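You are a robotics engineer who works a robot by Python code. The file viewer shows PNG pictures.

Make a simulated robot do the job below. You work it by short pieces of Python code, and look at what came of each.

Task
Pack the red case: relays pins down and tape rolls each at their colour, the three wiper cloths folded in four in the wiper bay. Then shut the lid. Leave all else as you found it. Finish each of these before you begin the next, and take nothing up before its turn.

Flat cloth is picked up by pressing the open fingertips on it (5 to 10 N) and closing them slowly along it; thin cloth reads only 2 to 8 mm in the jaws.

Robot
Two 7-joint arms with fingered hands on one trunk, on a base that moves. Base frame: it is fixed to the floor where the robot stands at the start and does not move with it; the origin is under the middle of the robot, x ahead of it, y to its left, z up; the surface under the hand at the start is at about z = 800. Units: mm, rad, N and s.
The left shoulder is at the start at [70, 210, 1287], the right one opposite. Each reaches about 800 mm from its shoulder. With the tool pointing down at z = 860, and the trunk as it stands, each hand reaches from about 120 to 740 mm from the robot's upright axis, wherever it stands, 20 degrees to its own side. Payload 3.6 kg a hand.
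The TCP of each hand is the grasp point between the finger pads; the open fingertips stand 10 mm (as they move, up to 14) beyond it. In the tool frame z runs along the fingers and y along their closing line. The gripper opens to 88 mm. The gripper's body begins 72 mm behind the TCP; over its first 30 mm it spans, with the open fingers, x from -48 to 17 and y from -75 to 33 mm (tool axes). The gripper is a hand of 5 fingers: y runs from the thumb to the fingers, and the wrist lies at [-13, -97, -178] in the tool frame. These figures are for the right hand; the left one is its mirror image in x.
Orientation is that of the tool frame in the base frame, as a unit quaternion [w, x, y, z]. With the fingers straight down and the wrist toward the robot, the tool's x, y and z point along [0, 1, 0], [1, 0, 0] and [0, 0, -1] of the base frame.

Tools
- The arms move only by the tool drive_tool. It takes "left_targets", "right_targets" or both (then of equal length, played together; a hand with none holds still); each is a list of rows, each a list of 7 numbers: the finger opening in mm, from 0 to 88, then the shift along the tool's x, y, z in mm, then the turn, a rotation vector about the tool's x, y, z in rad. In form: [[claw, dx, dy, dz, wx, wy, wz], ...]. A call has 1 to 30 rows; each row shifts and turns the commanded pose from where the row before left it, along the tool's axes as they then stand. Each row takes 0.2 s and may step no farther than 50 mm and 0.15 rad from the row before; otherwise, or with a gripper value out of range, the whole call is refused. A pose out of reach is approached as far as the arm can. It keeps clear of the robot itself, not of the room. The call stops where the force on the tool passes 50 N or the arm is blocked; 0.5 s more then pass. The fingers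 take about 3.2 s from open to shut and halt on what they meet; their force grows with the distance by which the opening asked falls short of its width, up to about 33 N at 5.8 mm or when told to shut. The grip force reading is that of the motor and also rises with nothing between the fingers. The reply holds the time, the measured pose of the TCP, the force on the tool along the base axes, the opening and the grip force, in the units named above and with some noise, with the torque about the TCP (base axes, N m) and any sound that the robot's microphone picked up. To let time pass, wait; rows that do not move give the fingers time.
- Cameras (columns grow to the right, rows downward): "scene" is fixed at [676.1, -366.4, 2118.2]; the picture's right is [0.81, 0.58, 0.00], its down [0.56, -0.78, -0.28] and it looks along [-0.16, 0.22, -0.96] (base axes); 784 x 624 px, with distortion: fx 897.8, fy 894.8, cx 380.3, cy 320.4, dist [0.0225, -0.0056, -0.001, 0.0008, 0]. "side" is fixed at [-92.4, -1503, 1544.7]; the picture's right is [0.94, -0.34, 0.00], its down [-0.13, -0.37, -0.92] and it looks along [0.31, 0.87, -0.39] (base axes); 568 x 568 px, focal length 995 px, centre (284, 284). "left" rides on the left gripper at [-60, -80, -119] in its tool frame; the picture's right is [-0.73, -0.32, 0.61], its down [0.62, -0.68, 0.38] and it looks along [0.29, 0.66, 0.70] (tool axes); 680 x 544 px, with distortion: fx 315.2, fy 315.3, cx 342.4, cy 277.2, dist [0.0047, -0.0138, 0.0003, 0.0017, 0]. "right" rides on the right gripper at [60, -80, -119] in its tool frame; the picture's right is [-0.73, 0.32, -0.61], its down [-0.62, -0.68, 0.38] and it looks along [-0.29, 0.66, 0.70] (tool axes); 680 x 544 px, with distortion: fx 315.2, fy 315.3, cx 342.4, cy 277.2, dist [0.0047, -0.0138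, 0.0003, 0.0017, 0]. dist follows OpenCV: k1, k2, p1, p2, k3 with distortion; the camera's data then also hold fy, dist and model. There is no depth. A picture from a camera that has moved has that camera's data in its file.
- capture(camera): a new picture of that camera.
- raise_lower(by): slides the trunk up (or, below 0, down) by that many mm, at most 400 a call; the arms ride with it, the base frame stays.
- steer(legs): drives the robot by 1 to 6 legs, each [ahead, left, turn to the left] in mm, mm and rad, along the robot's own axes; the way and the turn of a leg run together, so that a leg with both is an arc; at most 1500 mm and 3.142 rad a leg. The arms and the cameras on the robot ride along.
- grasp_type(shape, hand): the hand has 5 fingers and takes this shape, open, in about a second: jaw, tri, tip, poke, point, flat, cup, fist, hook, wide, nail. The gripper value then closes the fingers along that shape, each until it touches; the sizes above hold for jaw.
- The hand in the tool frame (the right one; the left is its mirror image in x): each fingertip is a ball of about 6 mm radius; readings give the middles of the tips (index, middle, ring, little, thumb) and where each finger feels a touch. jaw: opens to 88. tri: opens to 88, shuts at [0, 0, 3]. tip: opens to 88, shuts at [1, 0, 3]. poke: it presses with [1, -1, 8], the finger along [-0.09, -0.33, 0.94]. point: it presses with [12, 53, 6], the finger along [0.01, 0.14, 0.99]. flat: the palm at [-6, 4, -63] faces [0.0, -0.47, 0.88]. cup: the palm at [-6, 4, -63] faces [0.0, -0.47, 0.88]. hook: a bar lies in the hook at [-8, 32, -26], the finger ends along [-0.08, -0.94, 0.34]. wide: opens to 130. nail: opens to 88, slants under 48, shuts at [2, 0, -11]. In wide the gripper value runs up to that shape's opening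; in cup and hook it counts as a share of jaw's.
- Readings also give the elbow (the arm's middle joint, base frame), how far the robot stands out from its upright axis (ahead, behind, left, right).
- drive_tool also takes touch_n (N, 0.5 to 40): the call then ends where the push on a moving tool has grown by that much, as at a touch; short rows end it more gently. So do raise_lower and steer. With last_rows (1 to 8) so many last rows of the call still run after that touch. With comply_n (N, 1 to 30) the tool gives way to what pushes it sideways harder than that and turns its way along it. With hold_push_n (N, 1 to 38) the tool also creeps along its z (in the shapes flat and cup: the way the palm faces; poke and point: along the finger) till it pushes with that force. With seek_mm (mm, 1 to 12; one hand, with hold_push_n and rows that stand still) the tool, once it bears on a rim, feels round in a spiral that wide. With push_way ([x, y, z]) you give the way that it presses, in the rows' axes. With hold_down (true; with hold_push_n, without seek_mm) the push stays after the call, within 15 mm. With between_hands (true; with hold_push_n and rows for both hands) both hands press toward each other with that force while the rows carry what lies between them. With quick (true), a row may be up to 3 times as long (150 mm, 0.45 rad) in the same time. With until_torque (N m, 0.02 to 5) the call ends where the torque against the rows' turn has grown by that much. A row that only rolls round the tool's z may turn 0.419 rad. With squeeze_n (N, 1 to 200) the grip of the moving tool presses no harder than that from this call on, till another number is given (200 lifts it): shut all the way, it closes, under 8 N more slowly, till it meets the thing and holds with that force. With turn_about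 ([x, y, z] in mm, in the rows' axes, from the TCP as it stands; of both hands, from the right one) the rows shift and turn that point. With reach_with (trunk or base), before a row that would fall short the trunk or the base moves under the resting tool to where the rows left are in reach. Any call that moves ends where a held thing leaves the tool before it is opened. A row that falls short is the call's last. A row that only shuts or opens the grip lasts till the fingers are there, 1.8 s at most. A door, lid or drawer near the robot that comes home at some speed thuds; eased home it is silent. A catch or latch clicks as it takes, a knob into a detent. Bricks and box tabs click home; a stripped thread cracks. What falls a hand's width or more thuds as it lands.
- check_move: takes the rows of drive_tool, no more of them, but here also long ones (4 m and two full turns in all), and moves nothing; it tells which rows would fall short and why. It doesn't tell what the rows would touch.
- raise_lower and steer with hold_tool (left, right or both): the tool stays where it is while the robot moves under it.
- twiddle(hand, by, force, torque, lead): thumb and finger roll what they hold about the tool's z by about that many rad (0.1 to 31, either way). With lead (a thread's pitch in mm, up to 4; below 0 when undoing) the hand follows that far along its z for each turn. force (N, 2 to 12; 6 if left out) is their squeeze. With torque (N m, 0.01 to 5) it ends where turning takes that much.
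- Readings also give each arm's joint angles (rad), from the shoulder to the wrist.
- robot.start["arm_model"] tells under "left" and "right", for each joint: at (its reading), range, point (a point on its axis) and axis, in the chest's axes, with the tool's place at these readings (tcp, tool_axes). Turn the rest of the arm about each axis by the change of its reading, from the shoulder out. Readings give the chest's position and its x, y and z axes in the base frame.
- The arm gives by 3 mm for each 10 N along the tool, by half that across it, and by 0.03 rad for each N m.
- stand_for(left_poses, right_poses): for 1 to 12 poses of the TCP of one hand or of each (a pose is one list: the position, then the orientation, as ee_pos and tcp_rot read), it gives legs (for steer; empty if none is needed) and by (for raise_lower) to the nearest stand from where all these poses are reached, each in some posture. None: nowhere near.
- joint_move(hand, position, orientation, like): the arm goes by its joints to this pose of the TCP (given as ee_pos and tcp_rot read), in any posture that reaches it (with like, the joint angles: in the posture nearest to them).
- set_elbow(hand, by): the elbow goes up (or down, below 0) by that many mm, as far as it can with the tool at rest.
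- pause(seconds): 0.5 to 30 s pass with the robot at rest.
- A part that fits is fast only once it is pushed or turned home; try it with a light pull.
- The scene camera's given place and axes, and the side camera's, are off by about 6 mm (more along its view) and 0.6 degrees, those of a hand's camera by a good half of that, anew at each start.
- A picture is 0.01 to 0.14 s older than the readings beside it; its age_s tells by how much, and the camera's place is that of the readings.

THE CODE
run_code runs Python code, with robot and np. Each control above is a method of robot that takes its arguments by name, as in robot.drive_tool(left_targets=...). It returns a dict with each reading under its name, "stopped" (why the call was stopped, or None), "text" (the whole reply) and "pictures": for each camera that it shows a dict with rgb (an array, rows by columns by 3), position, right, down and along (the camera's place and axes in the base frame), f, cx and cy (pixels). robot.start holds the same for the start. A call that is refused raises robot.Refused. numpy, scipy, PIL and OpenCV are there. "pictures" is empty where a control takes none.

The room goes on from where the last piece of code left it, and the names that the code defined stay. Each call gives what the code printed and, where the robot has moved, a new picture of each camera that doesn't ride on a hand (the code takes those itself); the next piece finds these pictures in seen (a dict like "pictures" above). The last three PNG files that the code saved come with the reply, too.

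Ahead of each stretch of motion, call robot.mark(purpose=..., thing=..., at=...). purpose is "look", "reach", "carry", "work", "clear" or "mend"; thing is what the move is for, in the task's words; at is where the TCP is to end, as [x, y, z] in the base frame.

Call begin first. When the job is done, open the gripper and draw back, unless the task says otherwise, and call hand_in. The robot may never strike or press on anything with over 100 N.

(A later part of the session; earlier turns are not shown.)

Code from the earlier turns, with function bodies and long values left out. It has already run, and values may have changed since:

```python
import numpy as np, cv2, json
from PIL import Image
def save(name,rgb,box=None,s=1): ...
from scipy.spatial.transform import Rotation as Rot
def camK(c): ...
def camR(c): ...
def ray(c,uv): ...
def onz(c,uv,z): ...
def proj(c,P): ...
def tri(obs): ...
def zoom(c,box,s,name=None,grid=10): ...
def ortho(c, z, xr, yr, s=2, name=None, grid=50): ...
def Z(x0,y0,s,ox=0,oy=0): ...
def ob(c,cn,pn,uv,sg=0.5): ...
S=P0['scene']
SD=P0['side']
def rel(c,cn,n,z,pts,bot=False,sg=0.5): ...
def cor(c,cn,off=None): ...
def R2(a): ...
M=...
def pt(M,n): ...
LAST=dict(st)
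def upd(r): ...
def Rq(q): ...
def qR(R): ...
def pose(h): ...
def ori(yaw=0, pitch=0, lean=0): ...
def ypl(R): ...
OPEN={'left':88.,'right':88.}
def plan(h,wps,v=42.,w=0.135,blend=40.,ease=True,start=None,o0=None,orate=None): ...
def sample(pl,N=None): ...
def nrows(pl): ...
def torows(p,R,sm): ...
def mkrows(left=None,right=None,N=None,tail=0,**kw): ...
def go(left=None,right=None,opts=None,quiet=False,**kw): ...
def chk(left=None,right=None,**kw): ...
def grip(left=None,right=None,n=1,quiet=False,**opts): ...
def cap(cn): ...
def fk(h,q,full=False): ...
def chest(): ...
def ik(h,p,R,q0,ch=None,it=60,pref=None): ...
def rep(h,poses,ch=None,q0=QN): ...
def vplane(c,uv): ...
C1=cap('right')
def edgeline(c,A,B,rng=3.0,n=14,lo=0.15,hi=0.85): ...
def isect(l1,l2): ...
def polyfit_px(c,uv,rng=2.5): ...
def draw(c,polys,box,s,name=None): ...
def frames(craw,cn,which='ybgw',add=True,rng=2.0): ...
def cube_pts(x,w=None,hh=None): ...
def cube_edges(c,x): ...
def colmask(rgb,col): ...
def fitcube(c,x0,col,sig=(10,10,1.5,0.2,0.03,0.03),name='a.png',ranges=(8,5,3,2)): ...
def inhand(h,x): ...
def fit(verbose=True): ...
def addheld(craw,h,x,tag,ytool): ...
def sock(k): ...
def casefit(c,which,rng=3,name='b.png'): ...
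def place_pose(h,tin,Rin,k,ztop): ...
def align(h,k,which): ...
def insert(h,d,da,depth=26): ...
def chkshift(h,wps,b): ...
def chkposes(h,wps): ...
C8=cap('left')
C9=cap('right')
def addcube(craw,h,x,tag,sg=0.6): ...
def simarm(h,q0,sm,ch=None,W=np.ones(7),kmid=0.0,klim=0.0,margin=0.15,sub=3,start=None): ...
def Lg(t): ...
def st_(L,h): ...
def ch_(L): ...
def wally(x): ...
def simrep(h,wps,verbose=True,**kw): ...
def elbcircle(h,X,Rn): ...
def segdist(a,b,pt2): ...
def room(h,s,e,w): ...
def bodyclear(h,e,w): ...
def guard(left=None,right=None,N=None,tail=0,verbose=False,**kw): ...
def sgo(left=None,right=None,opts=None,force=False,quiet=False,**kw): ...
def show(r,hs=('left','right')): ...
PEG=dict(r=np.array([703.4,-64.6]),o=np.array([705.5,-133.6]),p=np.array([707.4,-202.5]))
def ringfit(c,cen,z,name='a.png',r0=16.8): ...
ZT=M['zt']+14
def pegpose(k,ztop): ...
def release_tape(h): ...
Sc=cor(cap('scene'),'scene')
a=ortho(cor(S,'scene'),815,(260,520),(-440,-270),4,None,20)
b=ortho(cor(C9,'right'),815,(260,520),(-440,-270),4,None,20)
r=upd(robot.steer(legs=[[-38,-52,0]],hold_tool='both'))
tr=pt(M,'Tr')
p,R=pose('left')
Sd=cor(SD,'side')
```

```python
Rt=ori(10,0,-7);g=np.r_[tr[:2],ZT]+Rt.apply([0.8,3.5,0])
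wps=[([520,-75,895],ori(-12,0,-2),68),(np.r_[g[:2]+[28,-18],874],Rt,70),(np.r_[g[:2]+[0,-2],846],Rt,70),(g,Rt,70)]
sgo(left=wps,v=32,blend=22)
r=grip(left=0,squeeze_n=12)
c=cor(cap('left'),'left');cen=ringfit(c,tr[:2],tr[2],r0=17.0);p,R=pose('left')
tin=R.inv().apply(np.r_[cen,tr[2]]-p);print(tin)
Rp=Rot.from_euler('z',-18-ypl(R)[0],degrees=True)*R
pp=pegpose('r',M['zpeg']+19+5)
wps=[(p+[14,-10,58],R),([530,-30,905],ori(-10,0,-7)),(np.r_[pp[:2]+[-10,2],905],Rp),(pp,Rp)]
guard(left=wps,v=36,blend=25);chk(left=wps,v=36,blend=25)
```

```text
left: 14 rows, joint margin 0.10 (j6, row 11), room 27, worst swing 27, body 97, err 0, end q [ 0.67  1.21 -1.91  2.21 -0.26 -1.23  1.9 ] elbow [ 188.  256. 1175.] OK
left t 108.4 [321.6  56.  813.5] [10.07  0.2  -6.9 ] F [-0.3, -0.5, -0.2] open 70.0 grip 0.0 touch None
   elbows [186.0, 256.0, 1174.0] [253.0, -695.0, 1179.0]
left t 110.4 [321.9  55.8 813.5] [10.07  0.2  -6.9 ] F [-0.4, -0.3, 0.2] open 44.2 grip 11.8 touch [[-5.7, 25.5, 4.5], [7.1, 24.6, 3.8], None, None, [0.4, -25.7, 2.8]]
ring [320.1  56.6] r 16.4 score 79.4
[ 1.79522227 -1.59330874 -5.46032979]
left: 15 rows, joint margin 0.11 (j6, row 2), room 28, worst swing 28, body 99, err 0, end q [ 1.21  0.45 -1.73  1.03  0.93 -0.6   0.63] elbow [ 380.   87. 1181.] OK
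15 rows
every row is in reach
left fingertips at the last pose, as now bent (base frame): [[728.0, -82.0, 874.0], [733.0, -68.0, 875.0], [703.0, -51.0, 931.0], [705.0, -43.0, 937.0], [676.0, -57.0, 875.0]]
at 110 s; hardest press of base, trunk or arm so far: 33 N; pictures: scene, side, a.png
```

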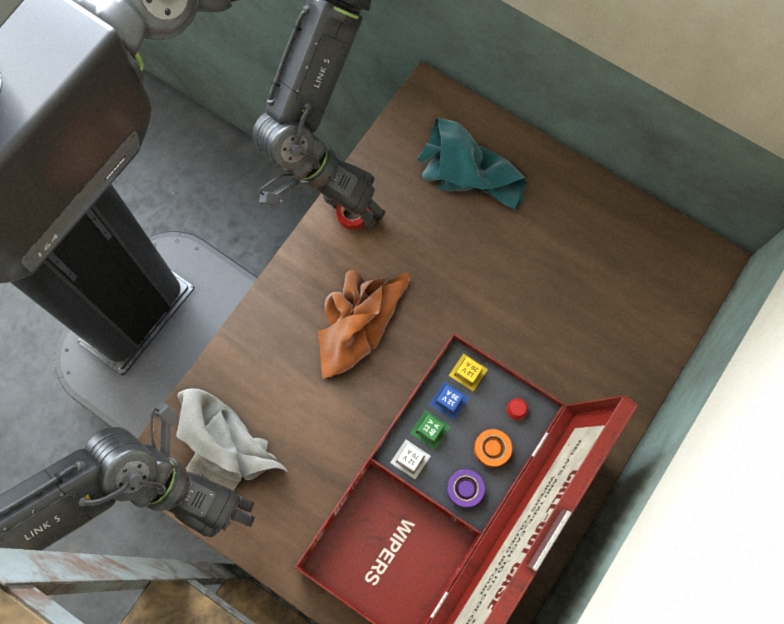

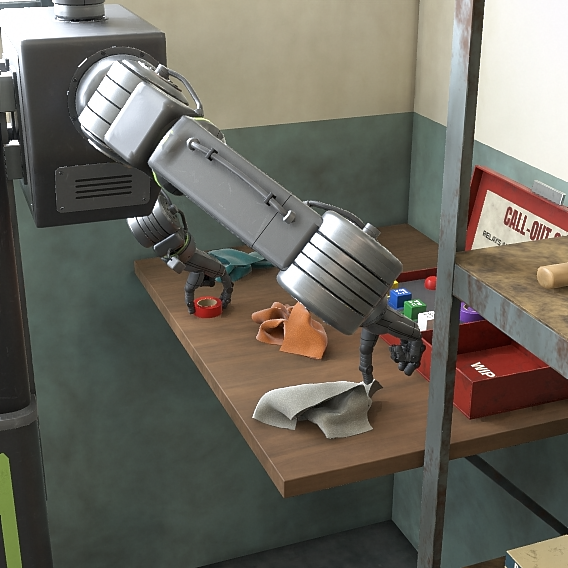

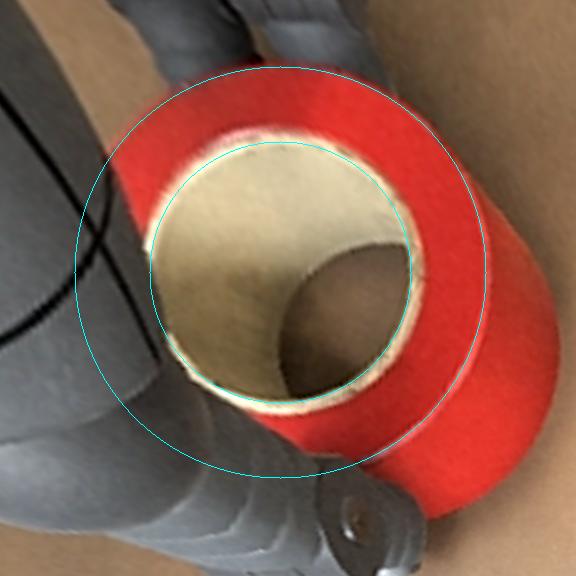

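```python
robot.mark(purpose='carry',thing='red tape roll',at=[float(pp[0]),float(pp[1]),858.])
sgo(left=wps,v=36,blend=25)
c=cor(cap('left'),'left');p,R=pose('left');tc=p+R.apply(tin)
cen=ringfit(c,tc[:2],tc[2],r0=17.2);print(tc,PEG['r'])
ortho(c,M['zpeg'],(660,760),(-170,-20),6,'b.png',10);
```

```text
left: 15 rows, joint margin 0.11 (j6, row 2), room 28, worst swing 28, body 99, err 0, end q [ 1.21  0.45 -1.73  1.03  0.93 -0.6   0.63] elbow [ 380.   87. 1181.] OK
left t 114.6 [704.  -67.  877.5] [-17.93  -0.15  -7.2 ] F [-0.5, -0.9, -0.5] open 44.2 grip 12.0 touch [[-5.9, 24.2, 4.6], [7.2, 24.3, 2.8], None, None, [-0.4, -24.1, 3.2]]
   elbows [378.0, 91.0, 1181.0] [252.0, -695.0, 1180.0]
ring [702.5 -65.3] r 16.6 score 71.1
[702.83574958 -65.47072783 883.14645949] [703.4 -64.6]
at 115 s; hardest press of base, trunk or arm so far: 33 N; pictures: scene, side, a.png, b.png
```

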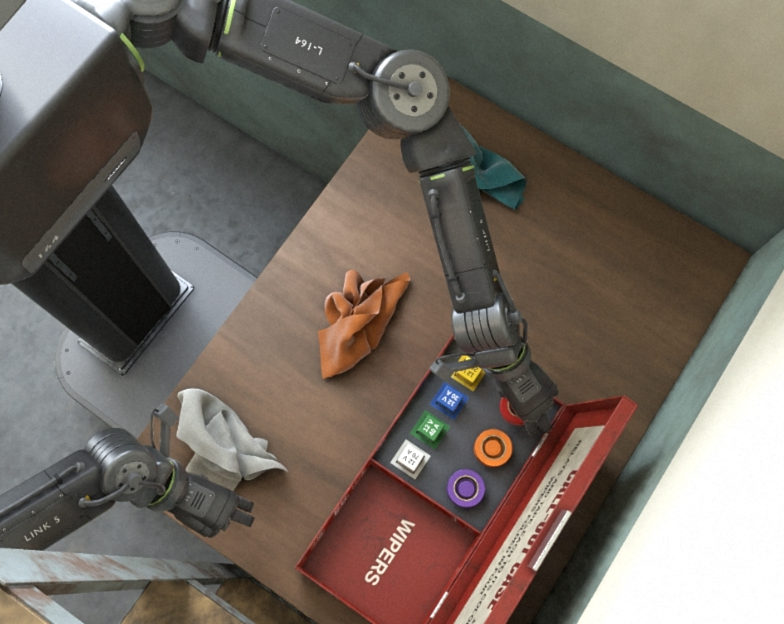

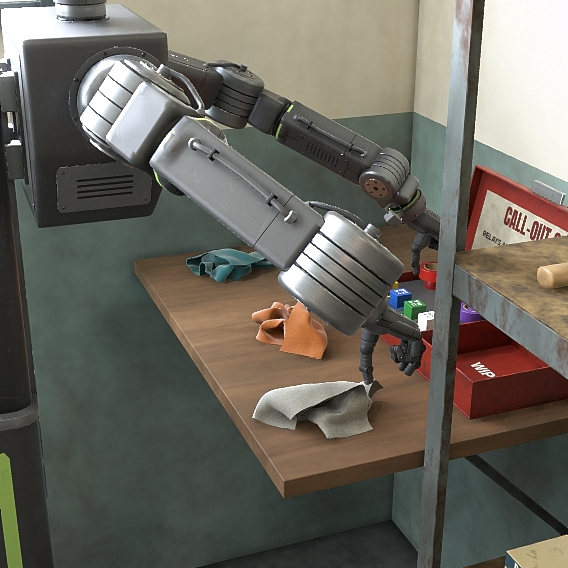

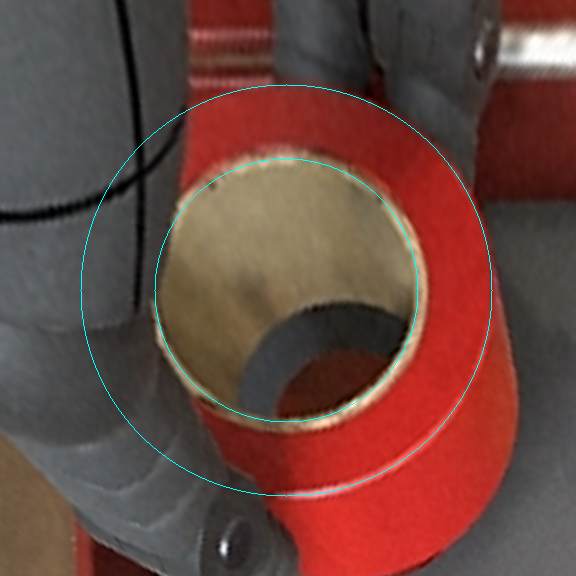

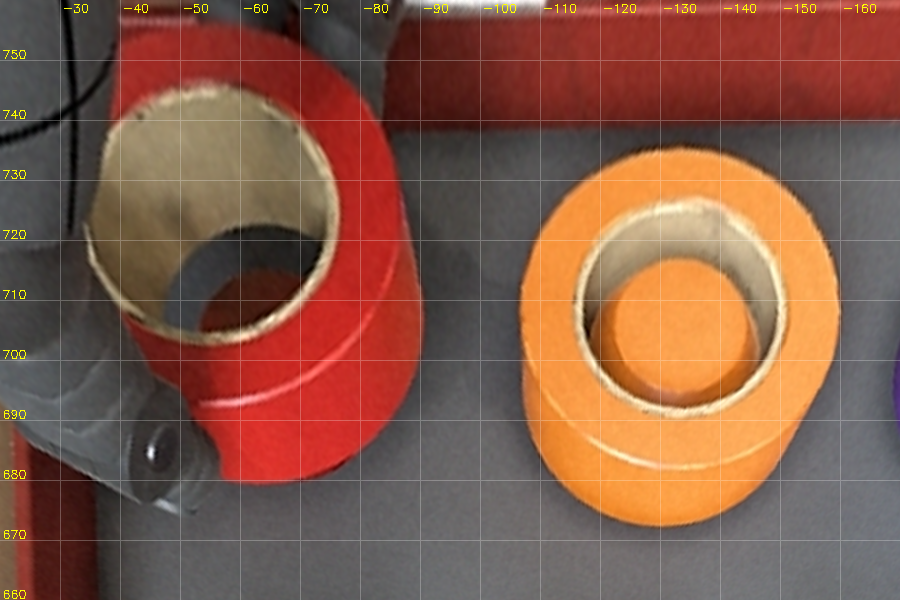

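```python
r=insert('left',np.array([1.1,0.4]),0,24)
p,R=pose('left')
if p[2]<860.5:
    robot.mark(purpose='clear',thing='red tape roll',at=[float(p[0]),float(p[1]),895.])
    release_tape('left')
    p,R=pose('left')
    robot.mark(purpose='reach',thing='orange wiper cloth',at=[440.,-5.,915.])
    sgo(left=[(p+[-2,0,44],R,60),([440,-5,915],ori(-25),50)],v=36,blend=22)
    C20=cap('left');zoom(C20,(0,0,680,544),2,'a.png',20)
    ortho(cor(C20,'left'),815,(320,520),(-200,50),4,'b.png',20)
```

```text
STOPPED: stopped in row 7 (left hand): the force on the tool changed by as much as was asked; the commanded pose now lies on the row's line, as far along as the tool got
left t 116.8 [705.5 -66.8 857.4] [-17.93  -0.15  -7.2 ] F [0.0, -0.6, 1.1] open 43.7 grip 12.0 touch [[-6.0, 25.6, 3.3], [7.4, 24.7, 2.4], None, None, [-1.4, -26.5, 2.6]]
left t 118.9 [701.8 -65.1 856.8] [-17.93  -0.15  -7.2 ] F [-0.1, 0.1, 0.1] open 61.6 grip 0.1 touch None
[[-8.1, 36.0, 2.8], [6.9, 35.9, 3.7], [21.8, -6.5, -47.8], [29.5, -7.7, -51.9], [0.2, -36.5, 2.7]]
left: 10 rows, joint margin 0.30 (j4, row 10), room 28, worst swing 28, body 102, err 0, end q [ 1.05  1.27 -1.73  2.21  0.43 -0.7   1.  ] elbow [ 210.  264. 1224.] OK
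left t 121.4 [440.2  -3.4 915.1] [-25.16   0.23   0.28] F [0.2, -0.1, 0.1] open 51.5 grip 0.1 touch None
   elbows [205.0, 265.0, 1223.0] [253.0, -695.0, 1179.0]
at 121 s; hardest press of base, trunk or arm so far: 33 N; pictures: scene, side, a.png, b.png
```

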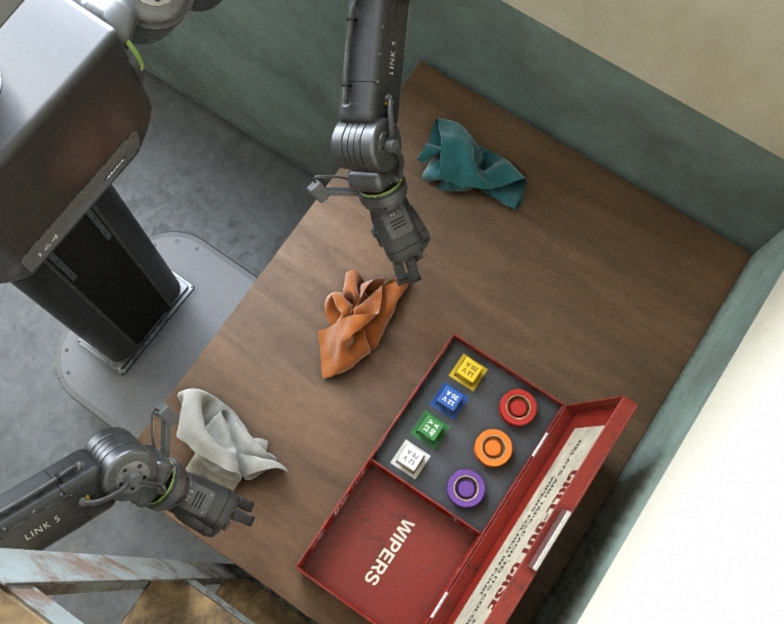

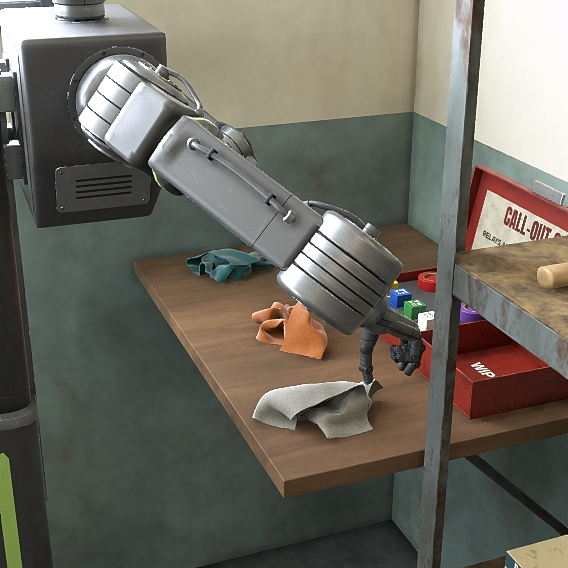

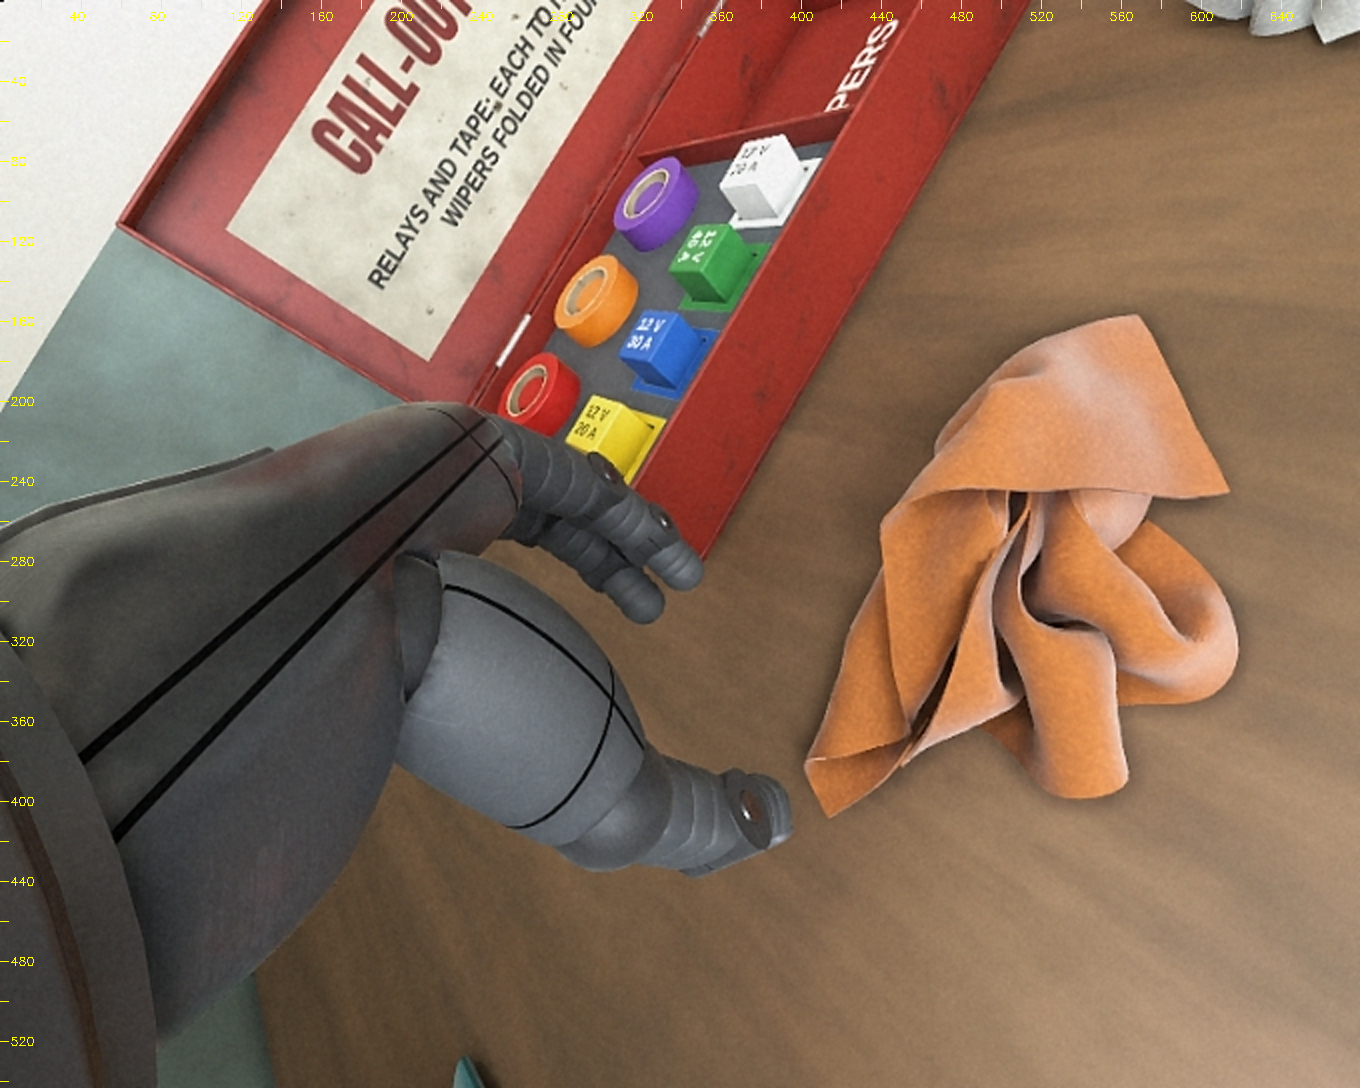

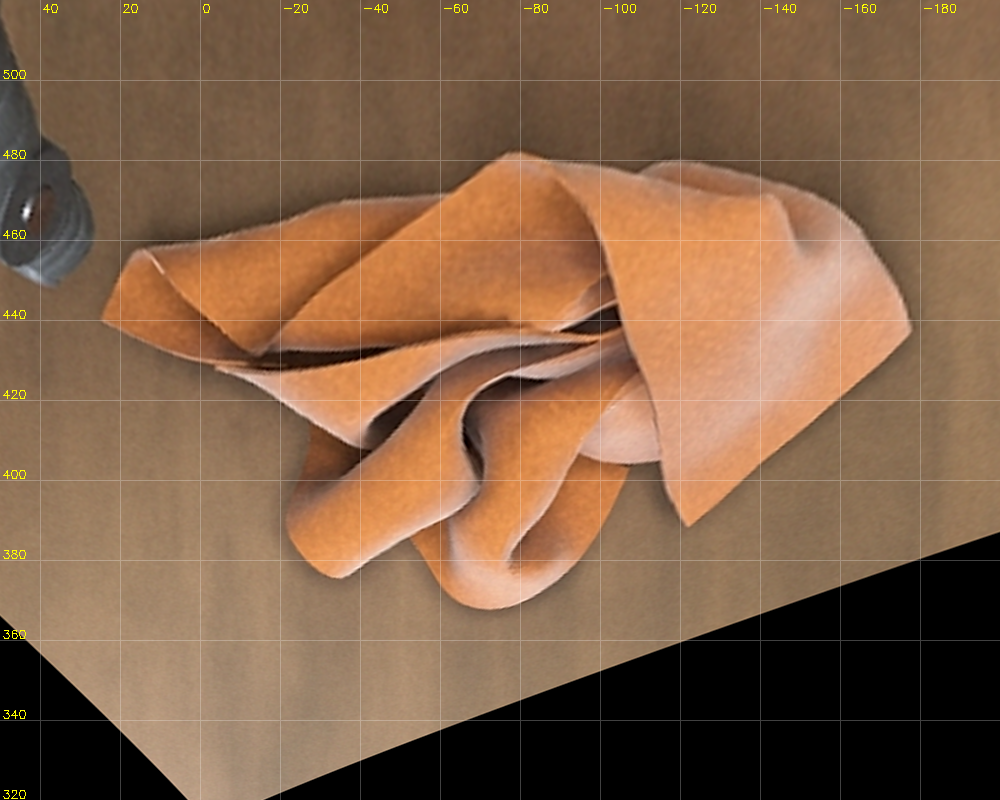

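```python
zoom(C20,(390,150,630,420),5,'a.png',10)
Sn=seen['scene'];Dn=seen['side']
zoom(S if False else Sn,(305,255,425,390),9,'b.png',10)
zoom(SD,(245,290,335,370),12,'c.png',10);
```

```text
at 121 s; hardest press of base, trunk or arm so far: 33 N; pictures: a.png, b.png, c.png
```

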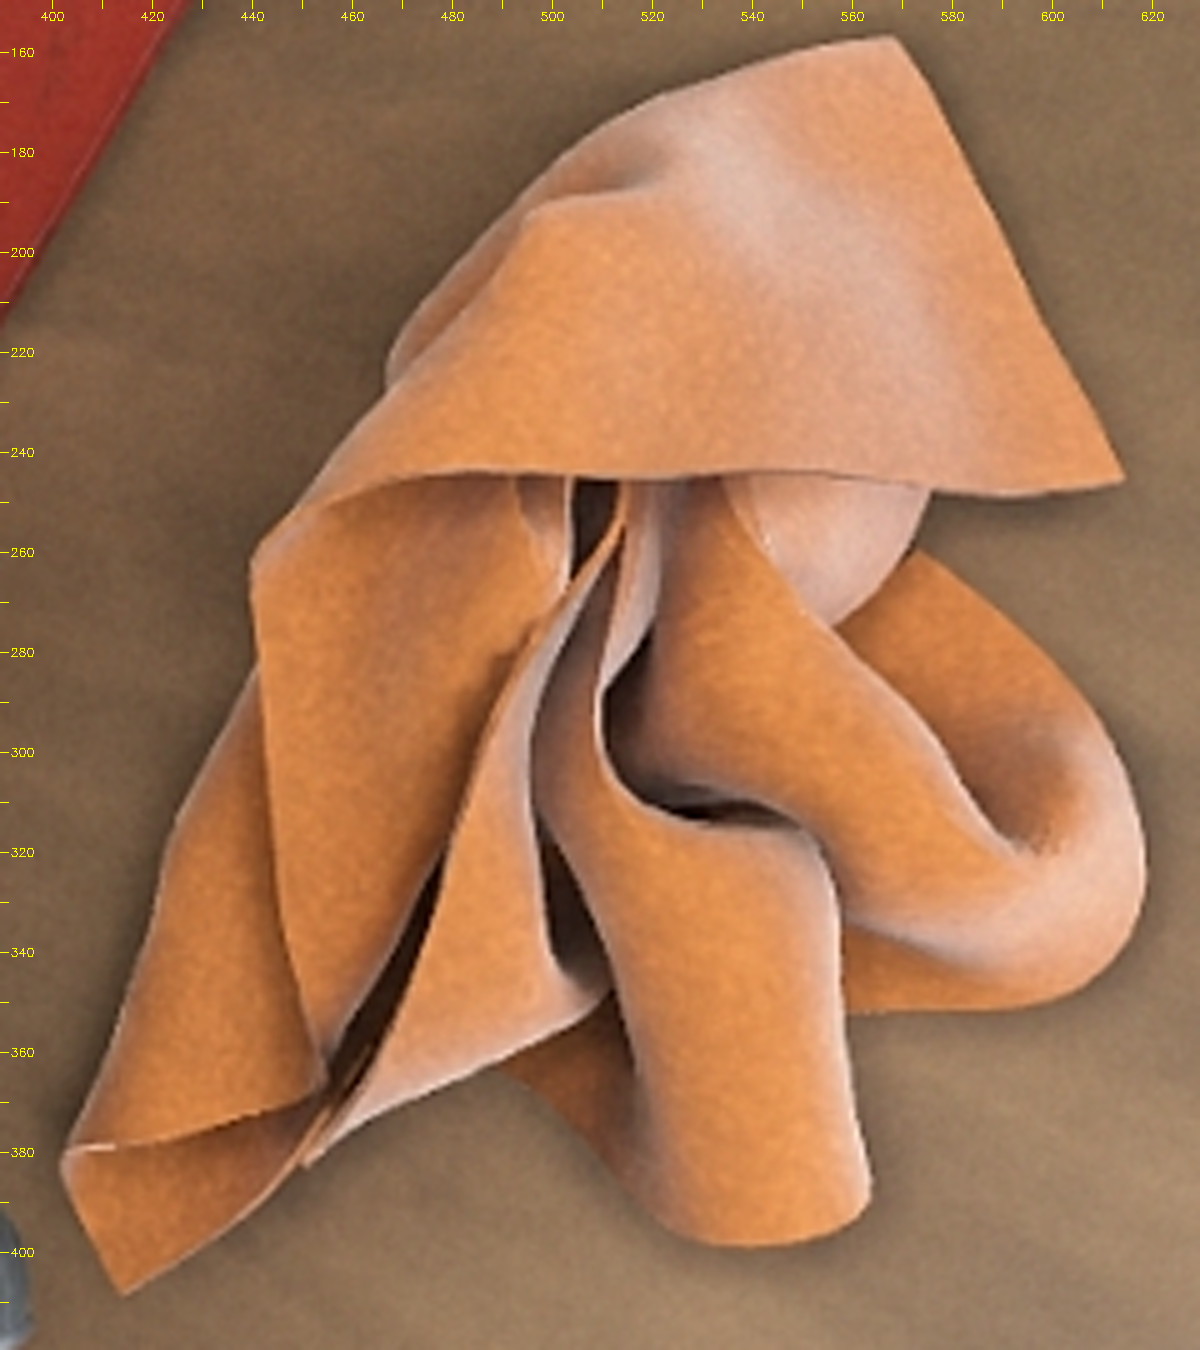

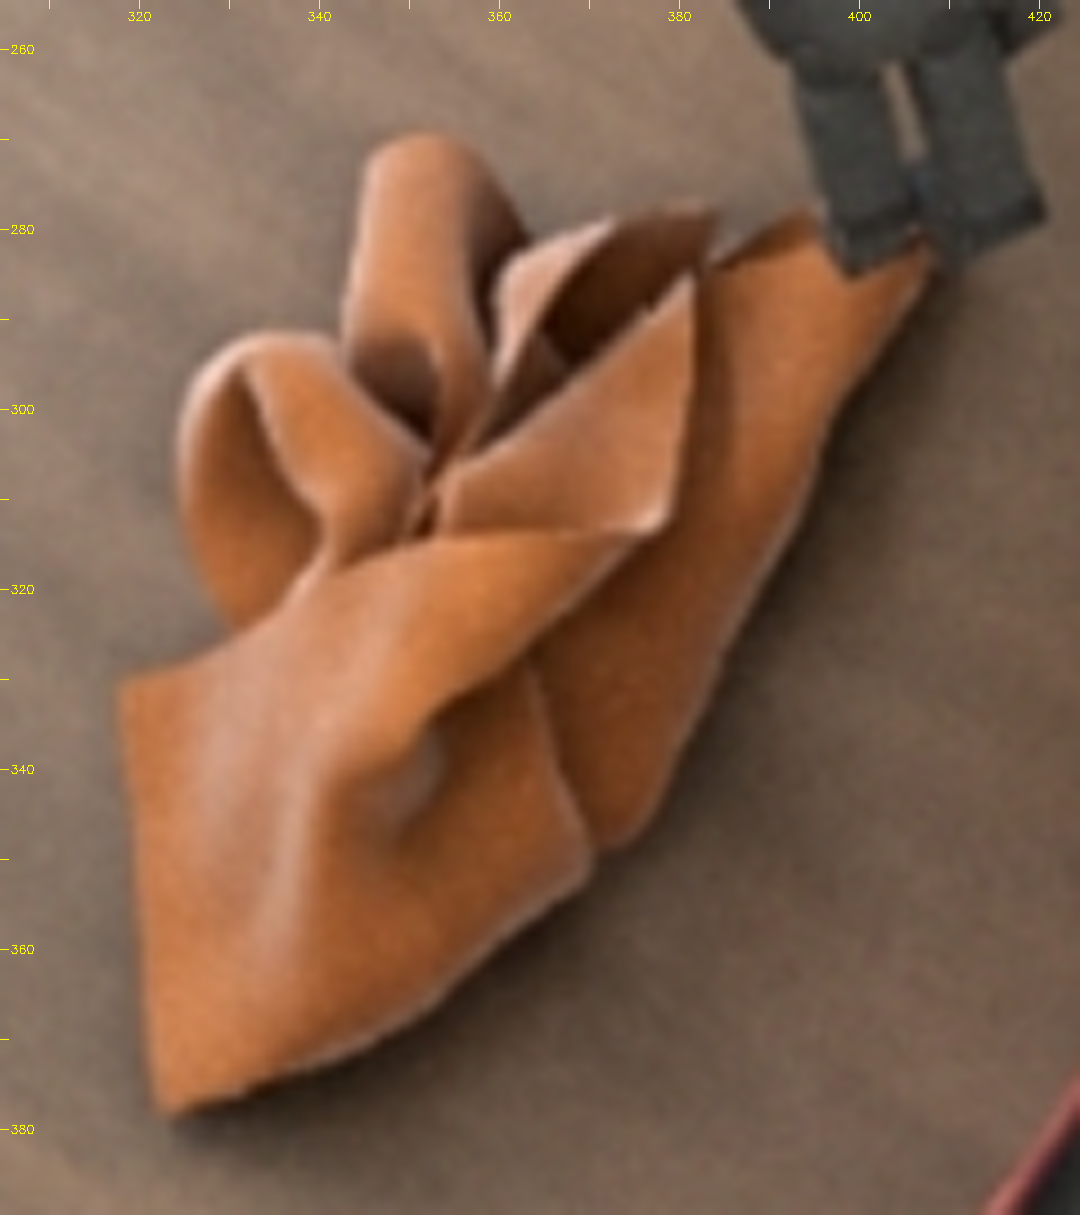

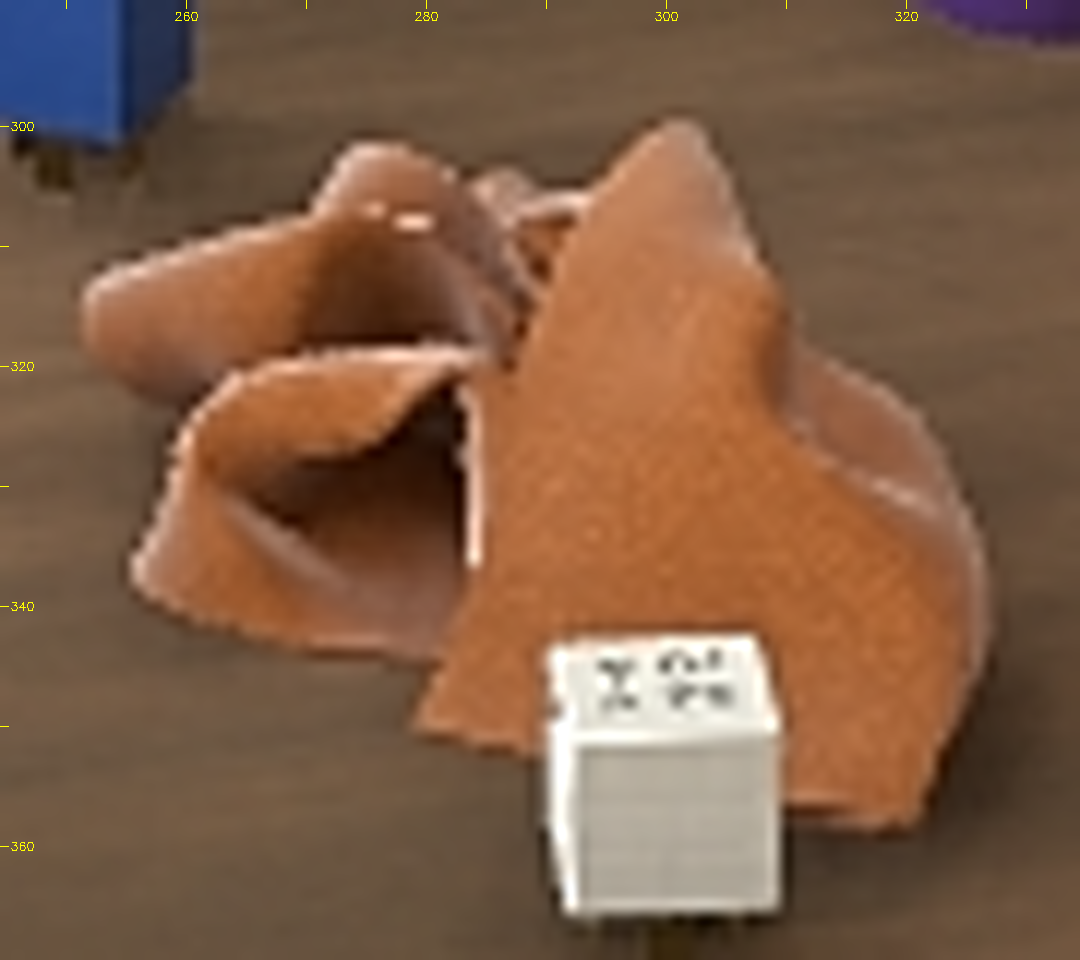

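```python
cl=cor(C20,'left');sc=cor(Sn,'scene');za=Z(390,150,5);zb=Z(305,255,9)
sc0=cor(S,'scene')
zoom(S,(380,255,425,305),16,'a.png',5)
pairs=dict(A=((1126,481),(115,684)),fold=((892,36),(166,1117)),peak=((251,570),(660,525)),pleat=((323,1085),(692,280)),tip3=((303,1166),(716,207)))
Q={}
for k,(a,b) in pairs.items():
    Q[k],e=tri([(cl,za(*a)),(sc,zb(*b))]);print(k,Q[k].round(1),e)
z2=Z(100,40,2)
for k,a,b in [('curl',(62,1160),(621,477)),('B',(125,1297),(615,464))]:
    Q[k],e=tri([(cl,za(*a)),(sc0,z2(*b))]);print(k,Q[k].round(1),e,onz(cl,za(*a),802).round(1))
ch=['A','peak','pleat','curl','B'];print([np.linalg.norm(Q[a]-Q[b]).round(0) for a,b in zip(ch,ch[1:])])
```

```text
A [ 390.8 -129.4  799.3] [array([ 1. , -0.2]), array([0.3, 0. ])]
fold [ 442.7 -186.   803.4] [array([-0.9,  0.3]), array([-0.4, -0. ])]
peak [458.  -65.5 851.7] [array([-0.8,  0.4]), array([-0.3,  0.2])]
pleat [431.1 -15.5 813.4] [array([ 2.2, -1.5]), array([ 1. , -0.6])]
tip3 [427.1  -4.4 817.1] [array([ 0.9, -0.6]), array([ 0.4, -0.3])]
curl [459.3  17.2 812.4] [array([-1.5,  1.3]), array([-0.6,  0.7])] [464.3  17.6 802. ]
B [447.   28.7 798. ] [array([-0.3,  0.3]), array([-0.1,  0.2])] [445.2  27.5 802. ]
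[np.float64(107.0), np.float64(69.0), np.float64(43.0), np.float64(22.0)]
at 121 s; hardest press of base, trunk or arm so far: 33 N; pictures: a.png
```

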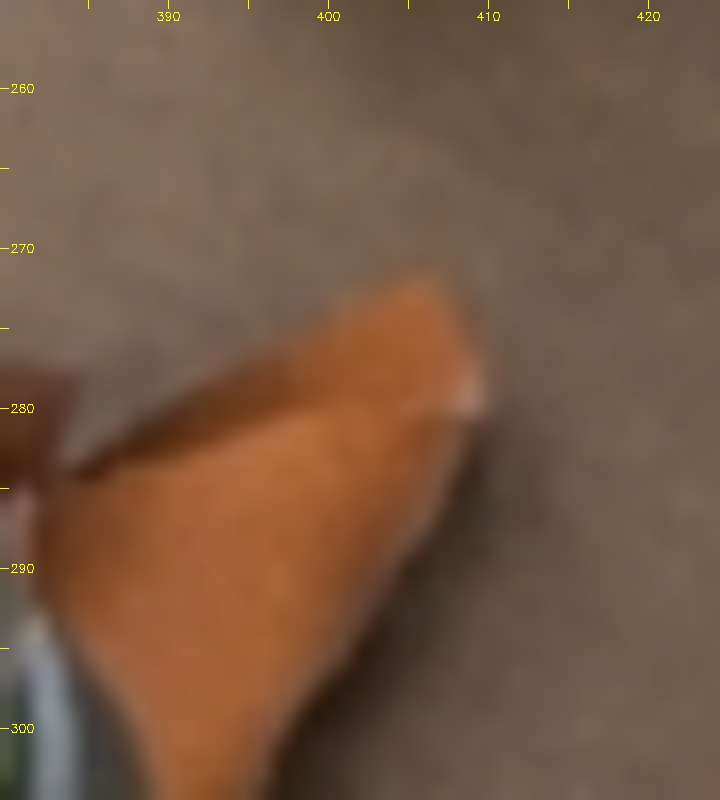

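```python
import time
Rc=ori(-10);g=np.array([451.,12.,809.])
robot.mark(purpose='reach',thing='orange wiper cloth',at=[float(a) for a in g])
sgo(left=[(g+[0,0,45],Rc,36),(g+[0,0,8],Rc,36)],v=20,blend=15)
r=go(left=[(g+[0,0,-5],Rc,36)],v=3,ease=False,opts=dict(touch_n=3))
C21=cap('left');zoom(C21,(230,180,560,470),3.5,'a.png',10);print(LAST['left_fingertips'])
```

```text
left: 7 rows, joint margin 0.33 (j4, row 1), room 29, worst swing 29, body 150, err 0, end q [ 0.77  1.09 -1.65  1.94  0.08 -0.74  1.41] elbow [ 224.  239. 1165.] OK
left t 123.4 [450.7  11.9 816.7] [-10.23  -0.18  -0.15] F [0.1, -0.3, 0.4] open 36.1 grip 0.1 touch None
   elbows [225.0, 239.0, 1167.0] [253.0, -695.0, 1179.0]
STOPPED: stopped in row 5 (left hand): the force on the tool changed by as much as was asked; the commanded pose now lies on the row's line, as far along as the tool got
left t 124.9 [451.4  11.7 810.1] [-9.65  0.1   0.24] F [-0.1, 0.0, 1.8] open 36.1 grip 0.1 touch [None, None, None, None, [-3.0, -27.2, 10.0]]
[[-6.6, 24.0, 2.3], [7.3, 23.6, 3.0], [20.8, -5.0, -46.0], [31.5, -7.4, -51.5], [0.5, -23.6, 3.2]]
at 125 s; hardest press of base, trunk or arm so far: 33 N; pictures: scene, side, a.png
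```

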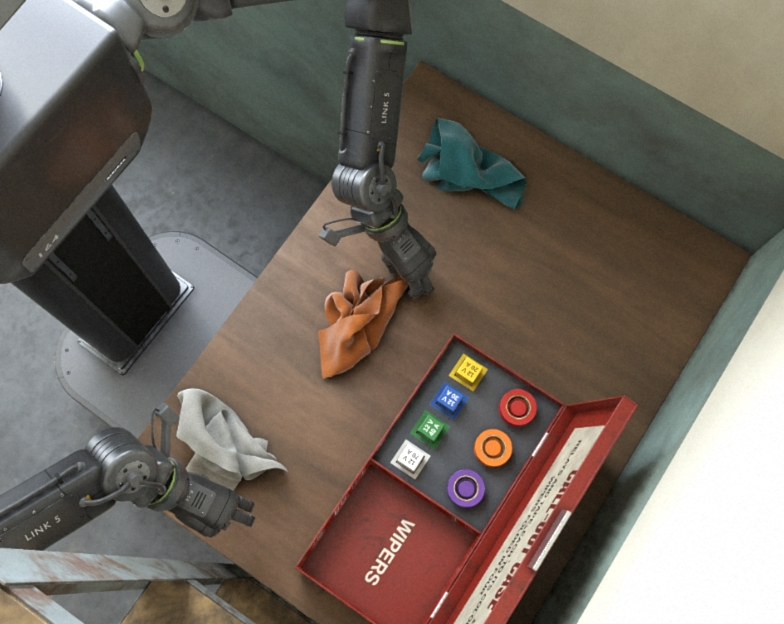

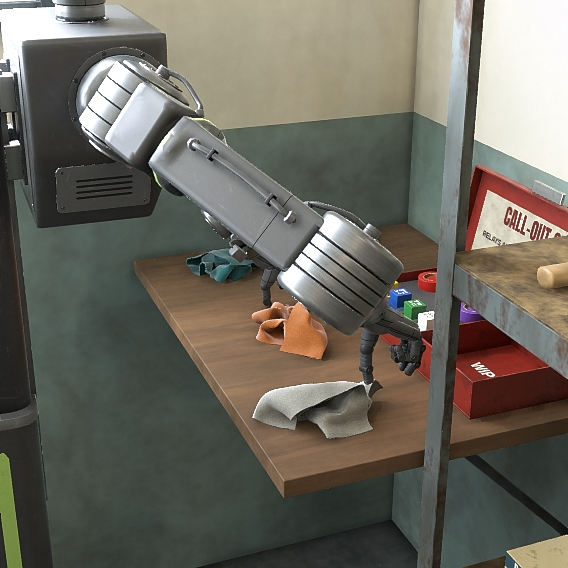

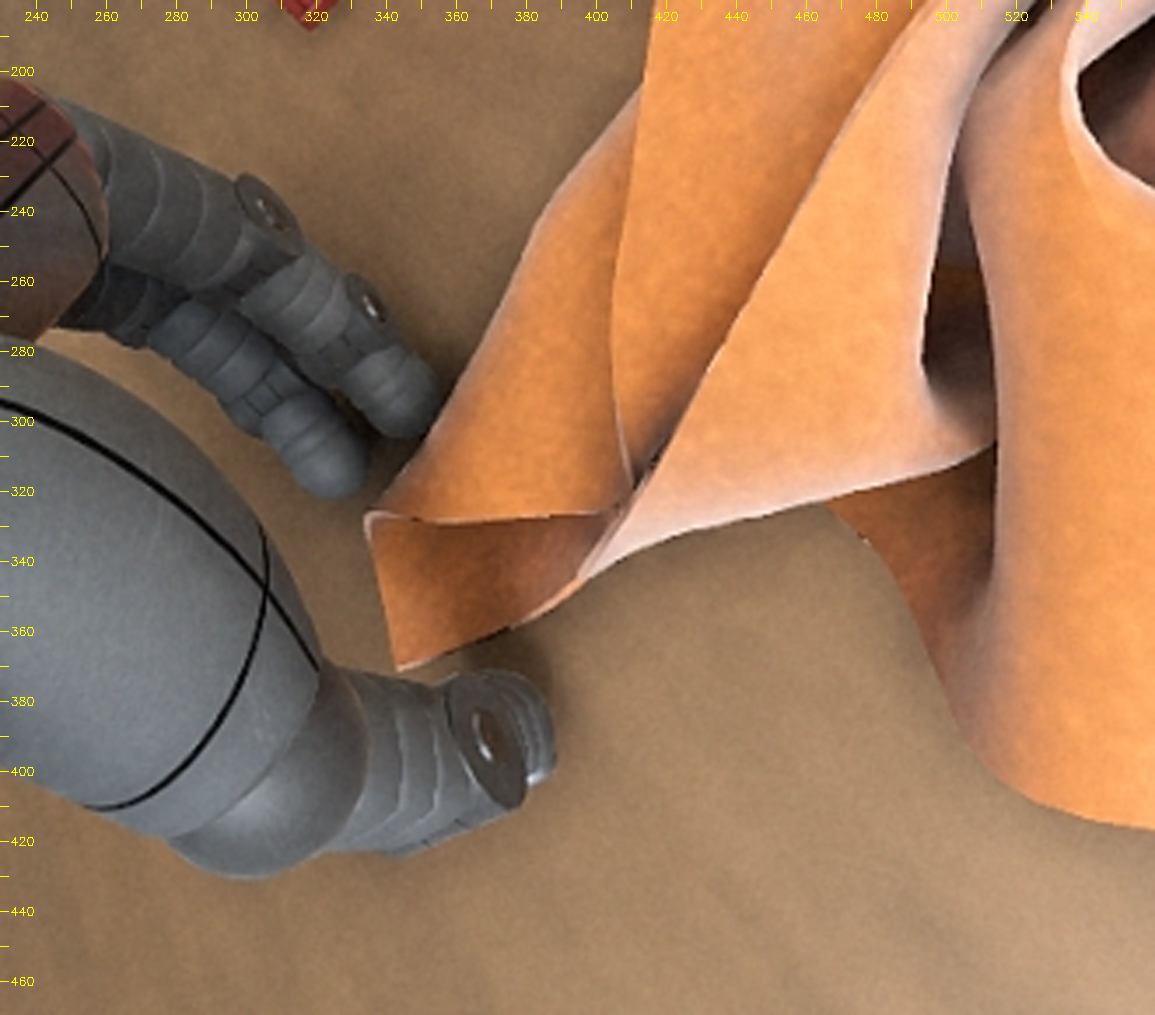

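```python
def pinch(h,push=5,step=4.,sq=25,**kw):
    hs=[h] if isinstance(h,str) else h
    n=int(np.ceil(max(OPEN[a] for a in hs)/step))
    a={k+'_targets':[[float(o),0,0,0,0,0,0] for o in np.linspace(OPEN[k],0,n+1)[1:]]+[[0,0,0,0,0,0,0]]*2 for k in hs}
    if push: kw['hold_push_n']=push
    r=upd(robot.drive_tool(**a,squeeze_n=sq,**kw))
    for k in hs: OPEN[k]=0
    show(r,hs);return r
r=pinch('left',4)
C22=cap('left');zoom(C22,(230,180,560,470),3.5,'a.png',10);print(LAST['left_fingertips'])
```

```text
left t 129.2 [451.1  10.5 809. ] [-9.65  0.19  0.31] F [-1.0, -1.6, 4.1] open 0.6 grip 24.7 touch [[-4.1, 5.4, 8.8], None, None, None, None]
[[-7.9, 4.9, 1.9], [8.2, -5.7, -4.1], [20.8, -4.7, -55.8], [30.4, -4.7, -59.4], [0.5, 8.2, -2.9]]
at 129 s; hardest press of base, trunk or arm so far: 33 N; pictures: scene, side, a.png
```

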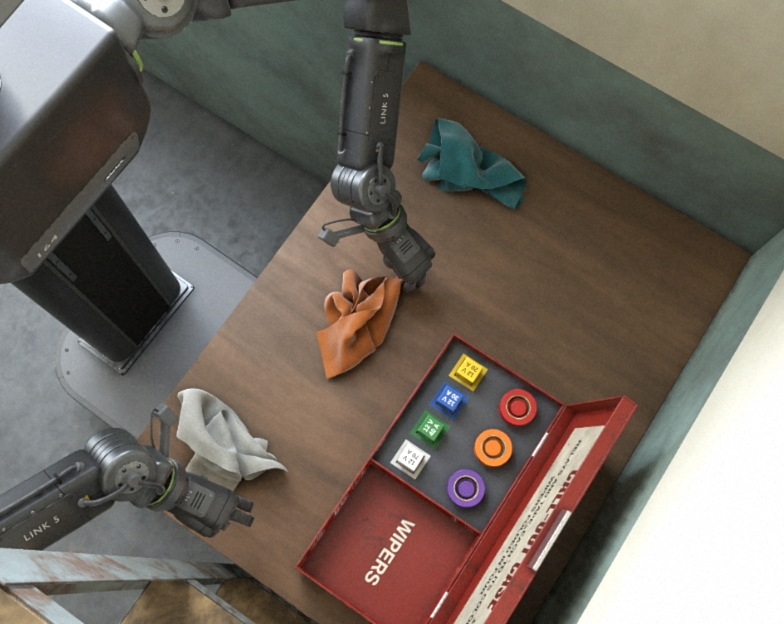

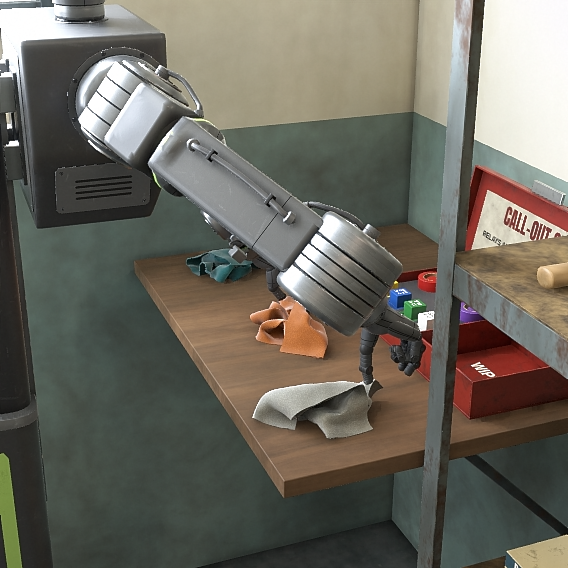

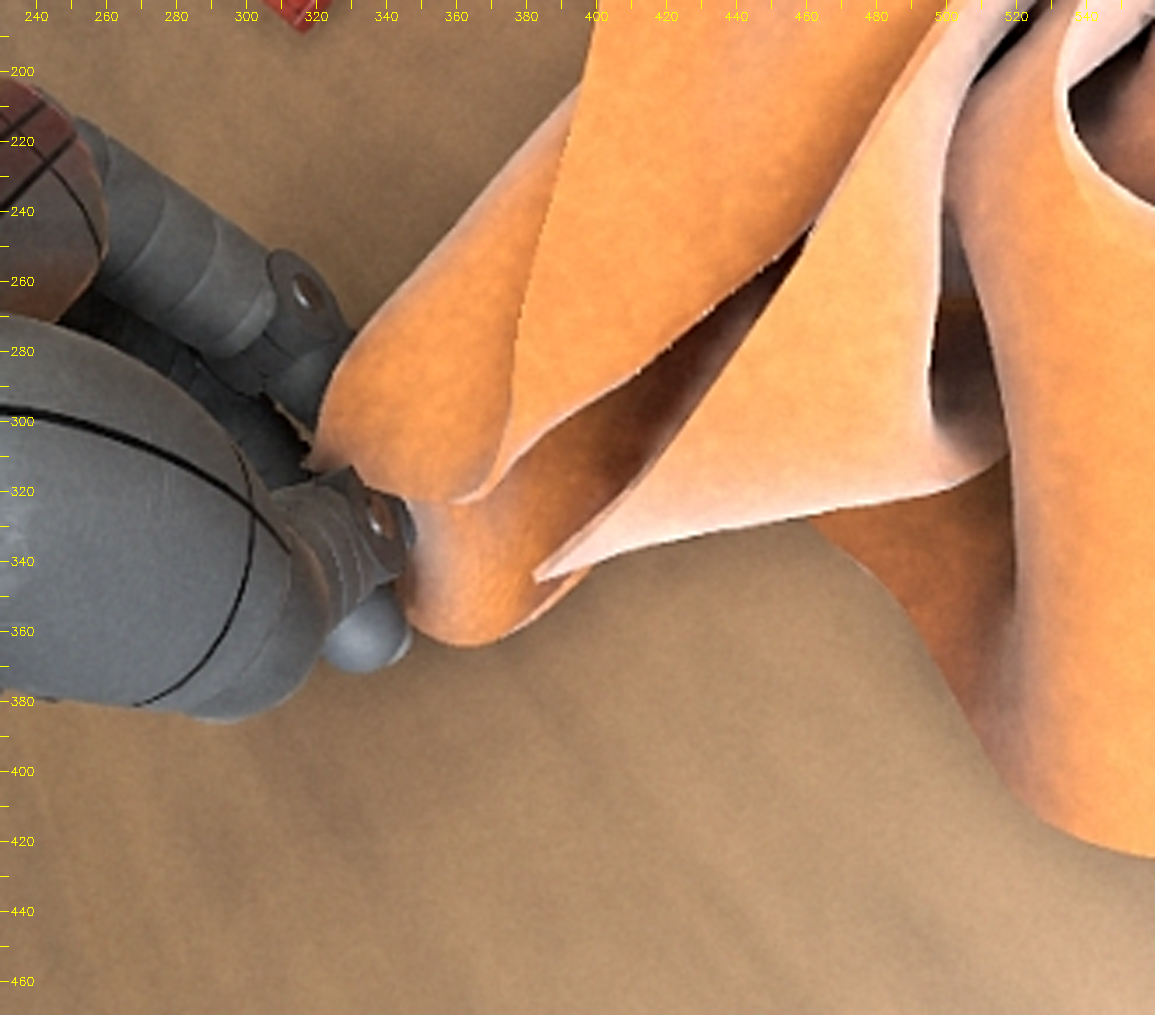

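```python
p,R=pose('left')
robot.mark(purpose='work',thing='orange wiper cloth',at=[470.,-70.,1120.])
sgo(left=[(p+[0,-6,40],R),(p+[4,-25,100],ori(-12))],v=22)
print(LAST['left_fingertips'])
C23=cap('left');zoom(C23,(200,100,680,544),2.5,'a.png',20);
```

```text
left: 7 rows, joint margin 0.31 (j4, row 7), room 41, worst swing 41, body 150, err 0, end q [ 0.96  1.18 -1.64  2.2   0.33 -0.91  1.25] elbow [ 228.  251. 1201.] OK
left t 131.2 [455.1 -13.6 907.6] [-12.09   0.16  -0.02] F [0.3, -0.7, -0.6] open 0.0 grip 25.2 touch None
   elbows [224.0, 252.0, 1199.0] [253.0, -695.0, 1179.0]
[[-8.9, 3.9, 3.2], [8.1, -5.2, -3.5], [21.0, -4.1, -55.0], [30.4, -4.7, -59.4], [1.1, 8.8, -2.8]]
at 131 s; hardest press of base, trunk or arm so far: 33 N; pictures: scene, side, a.png
```

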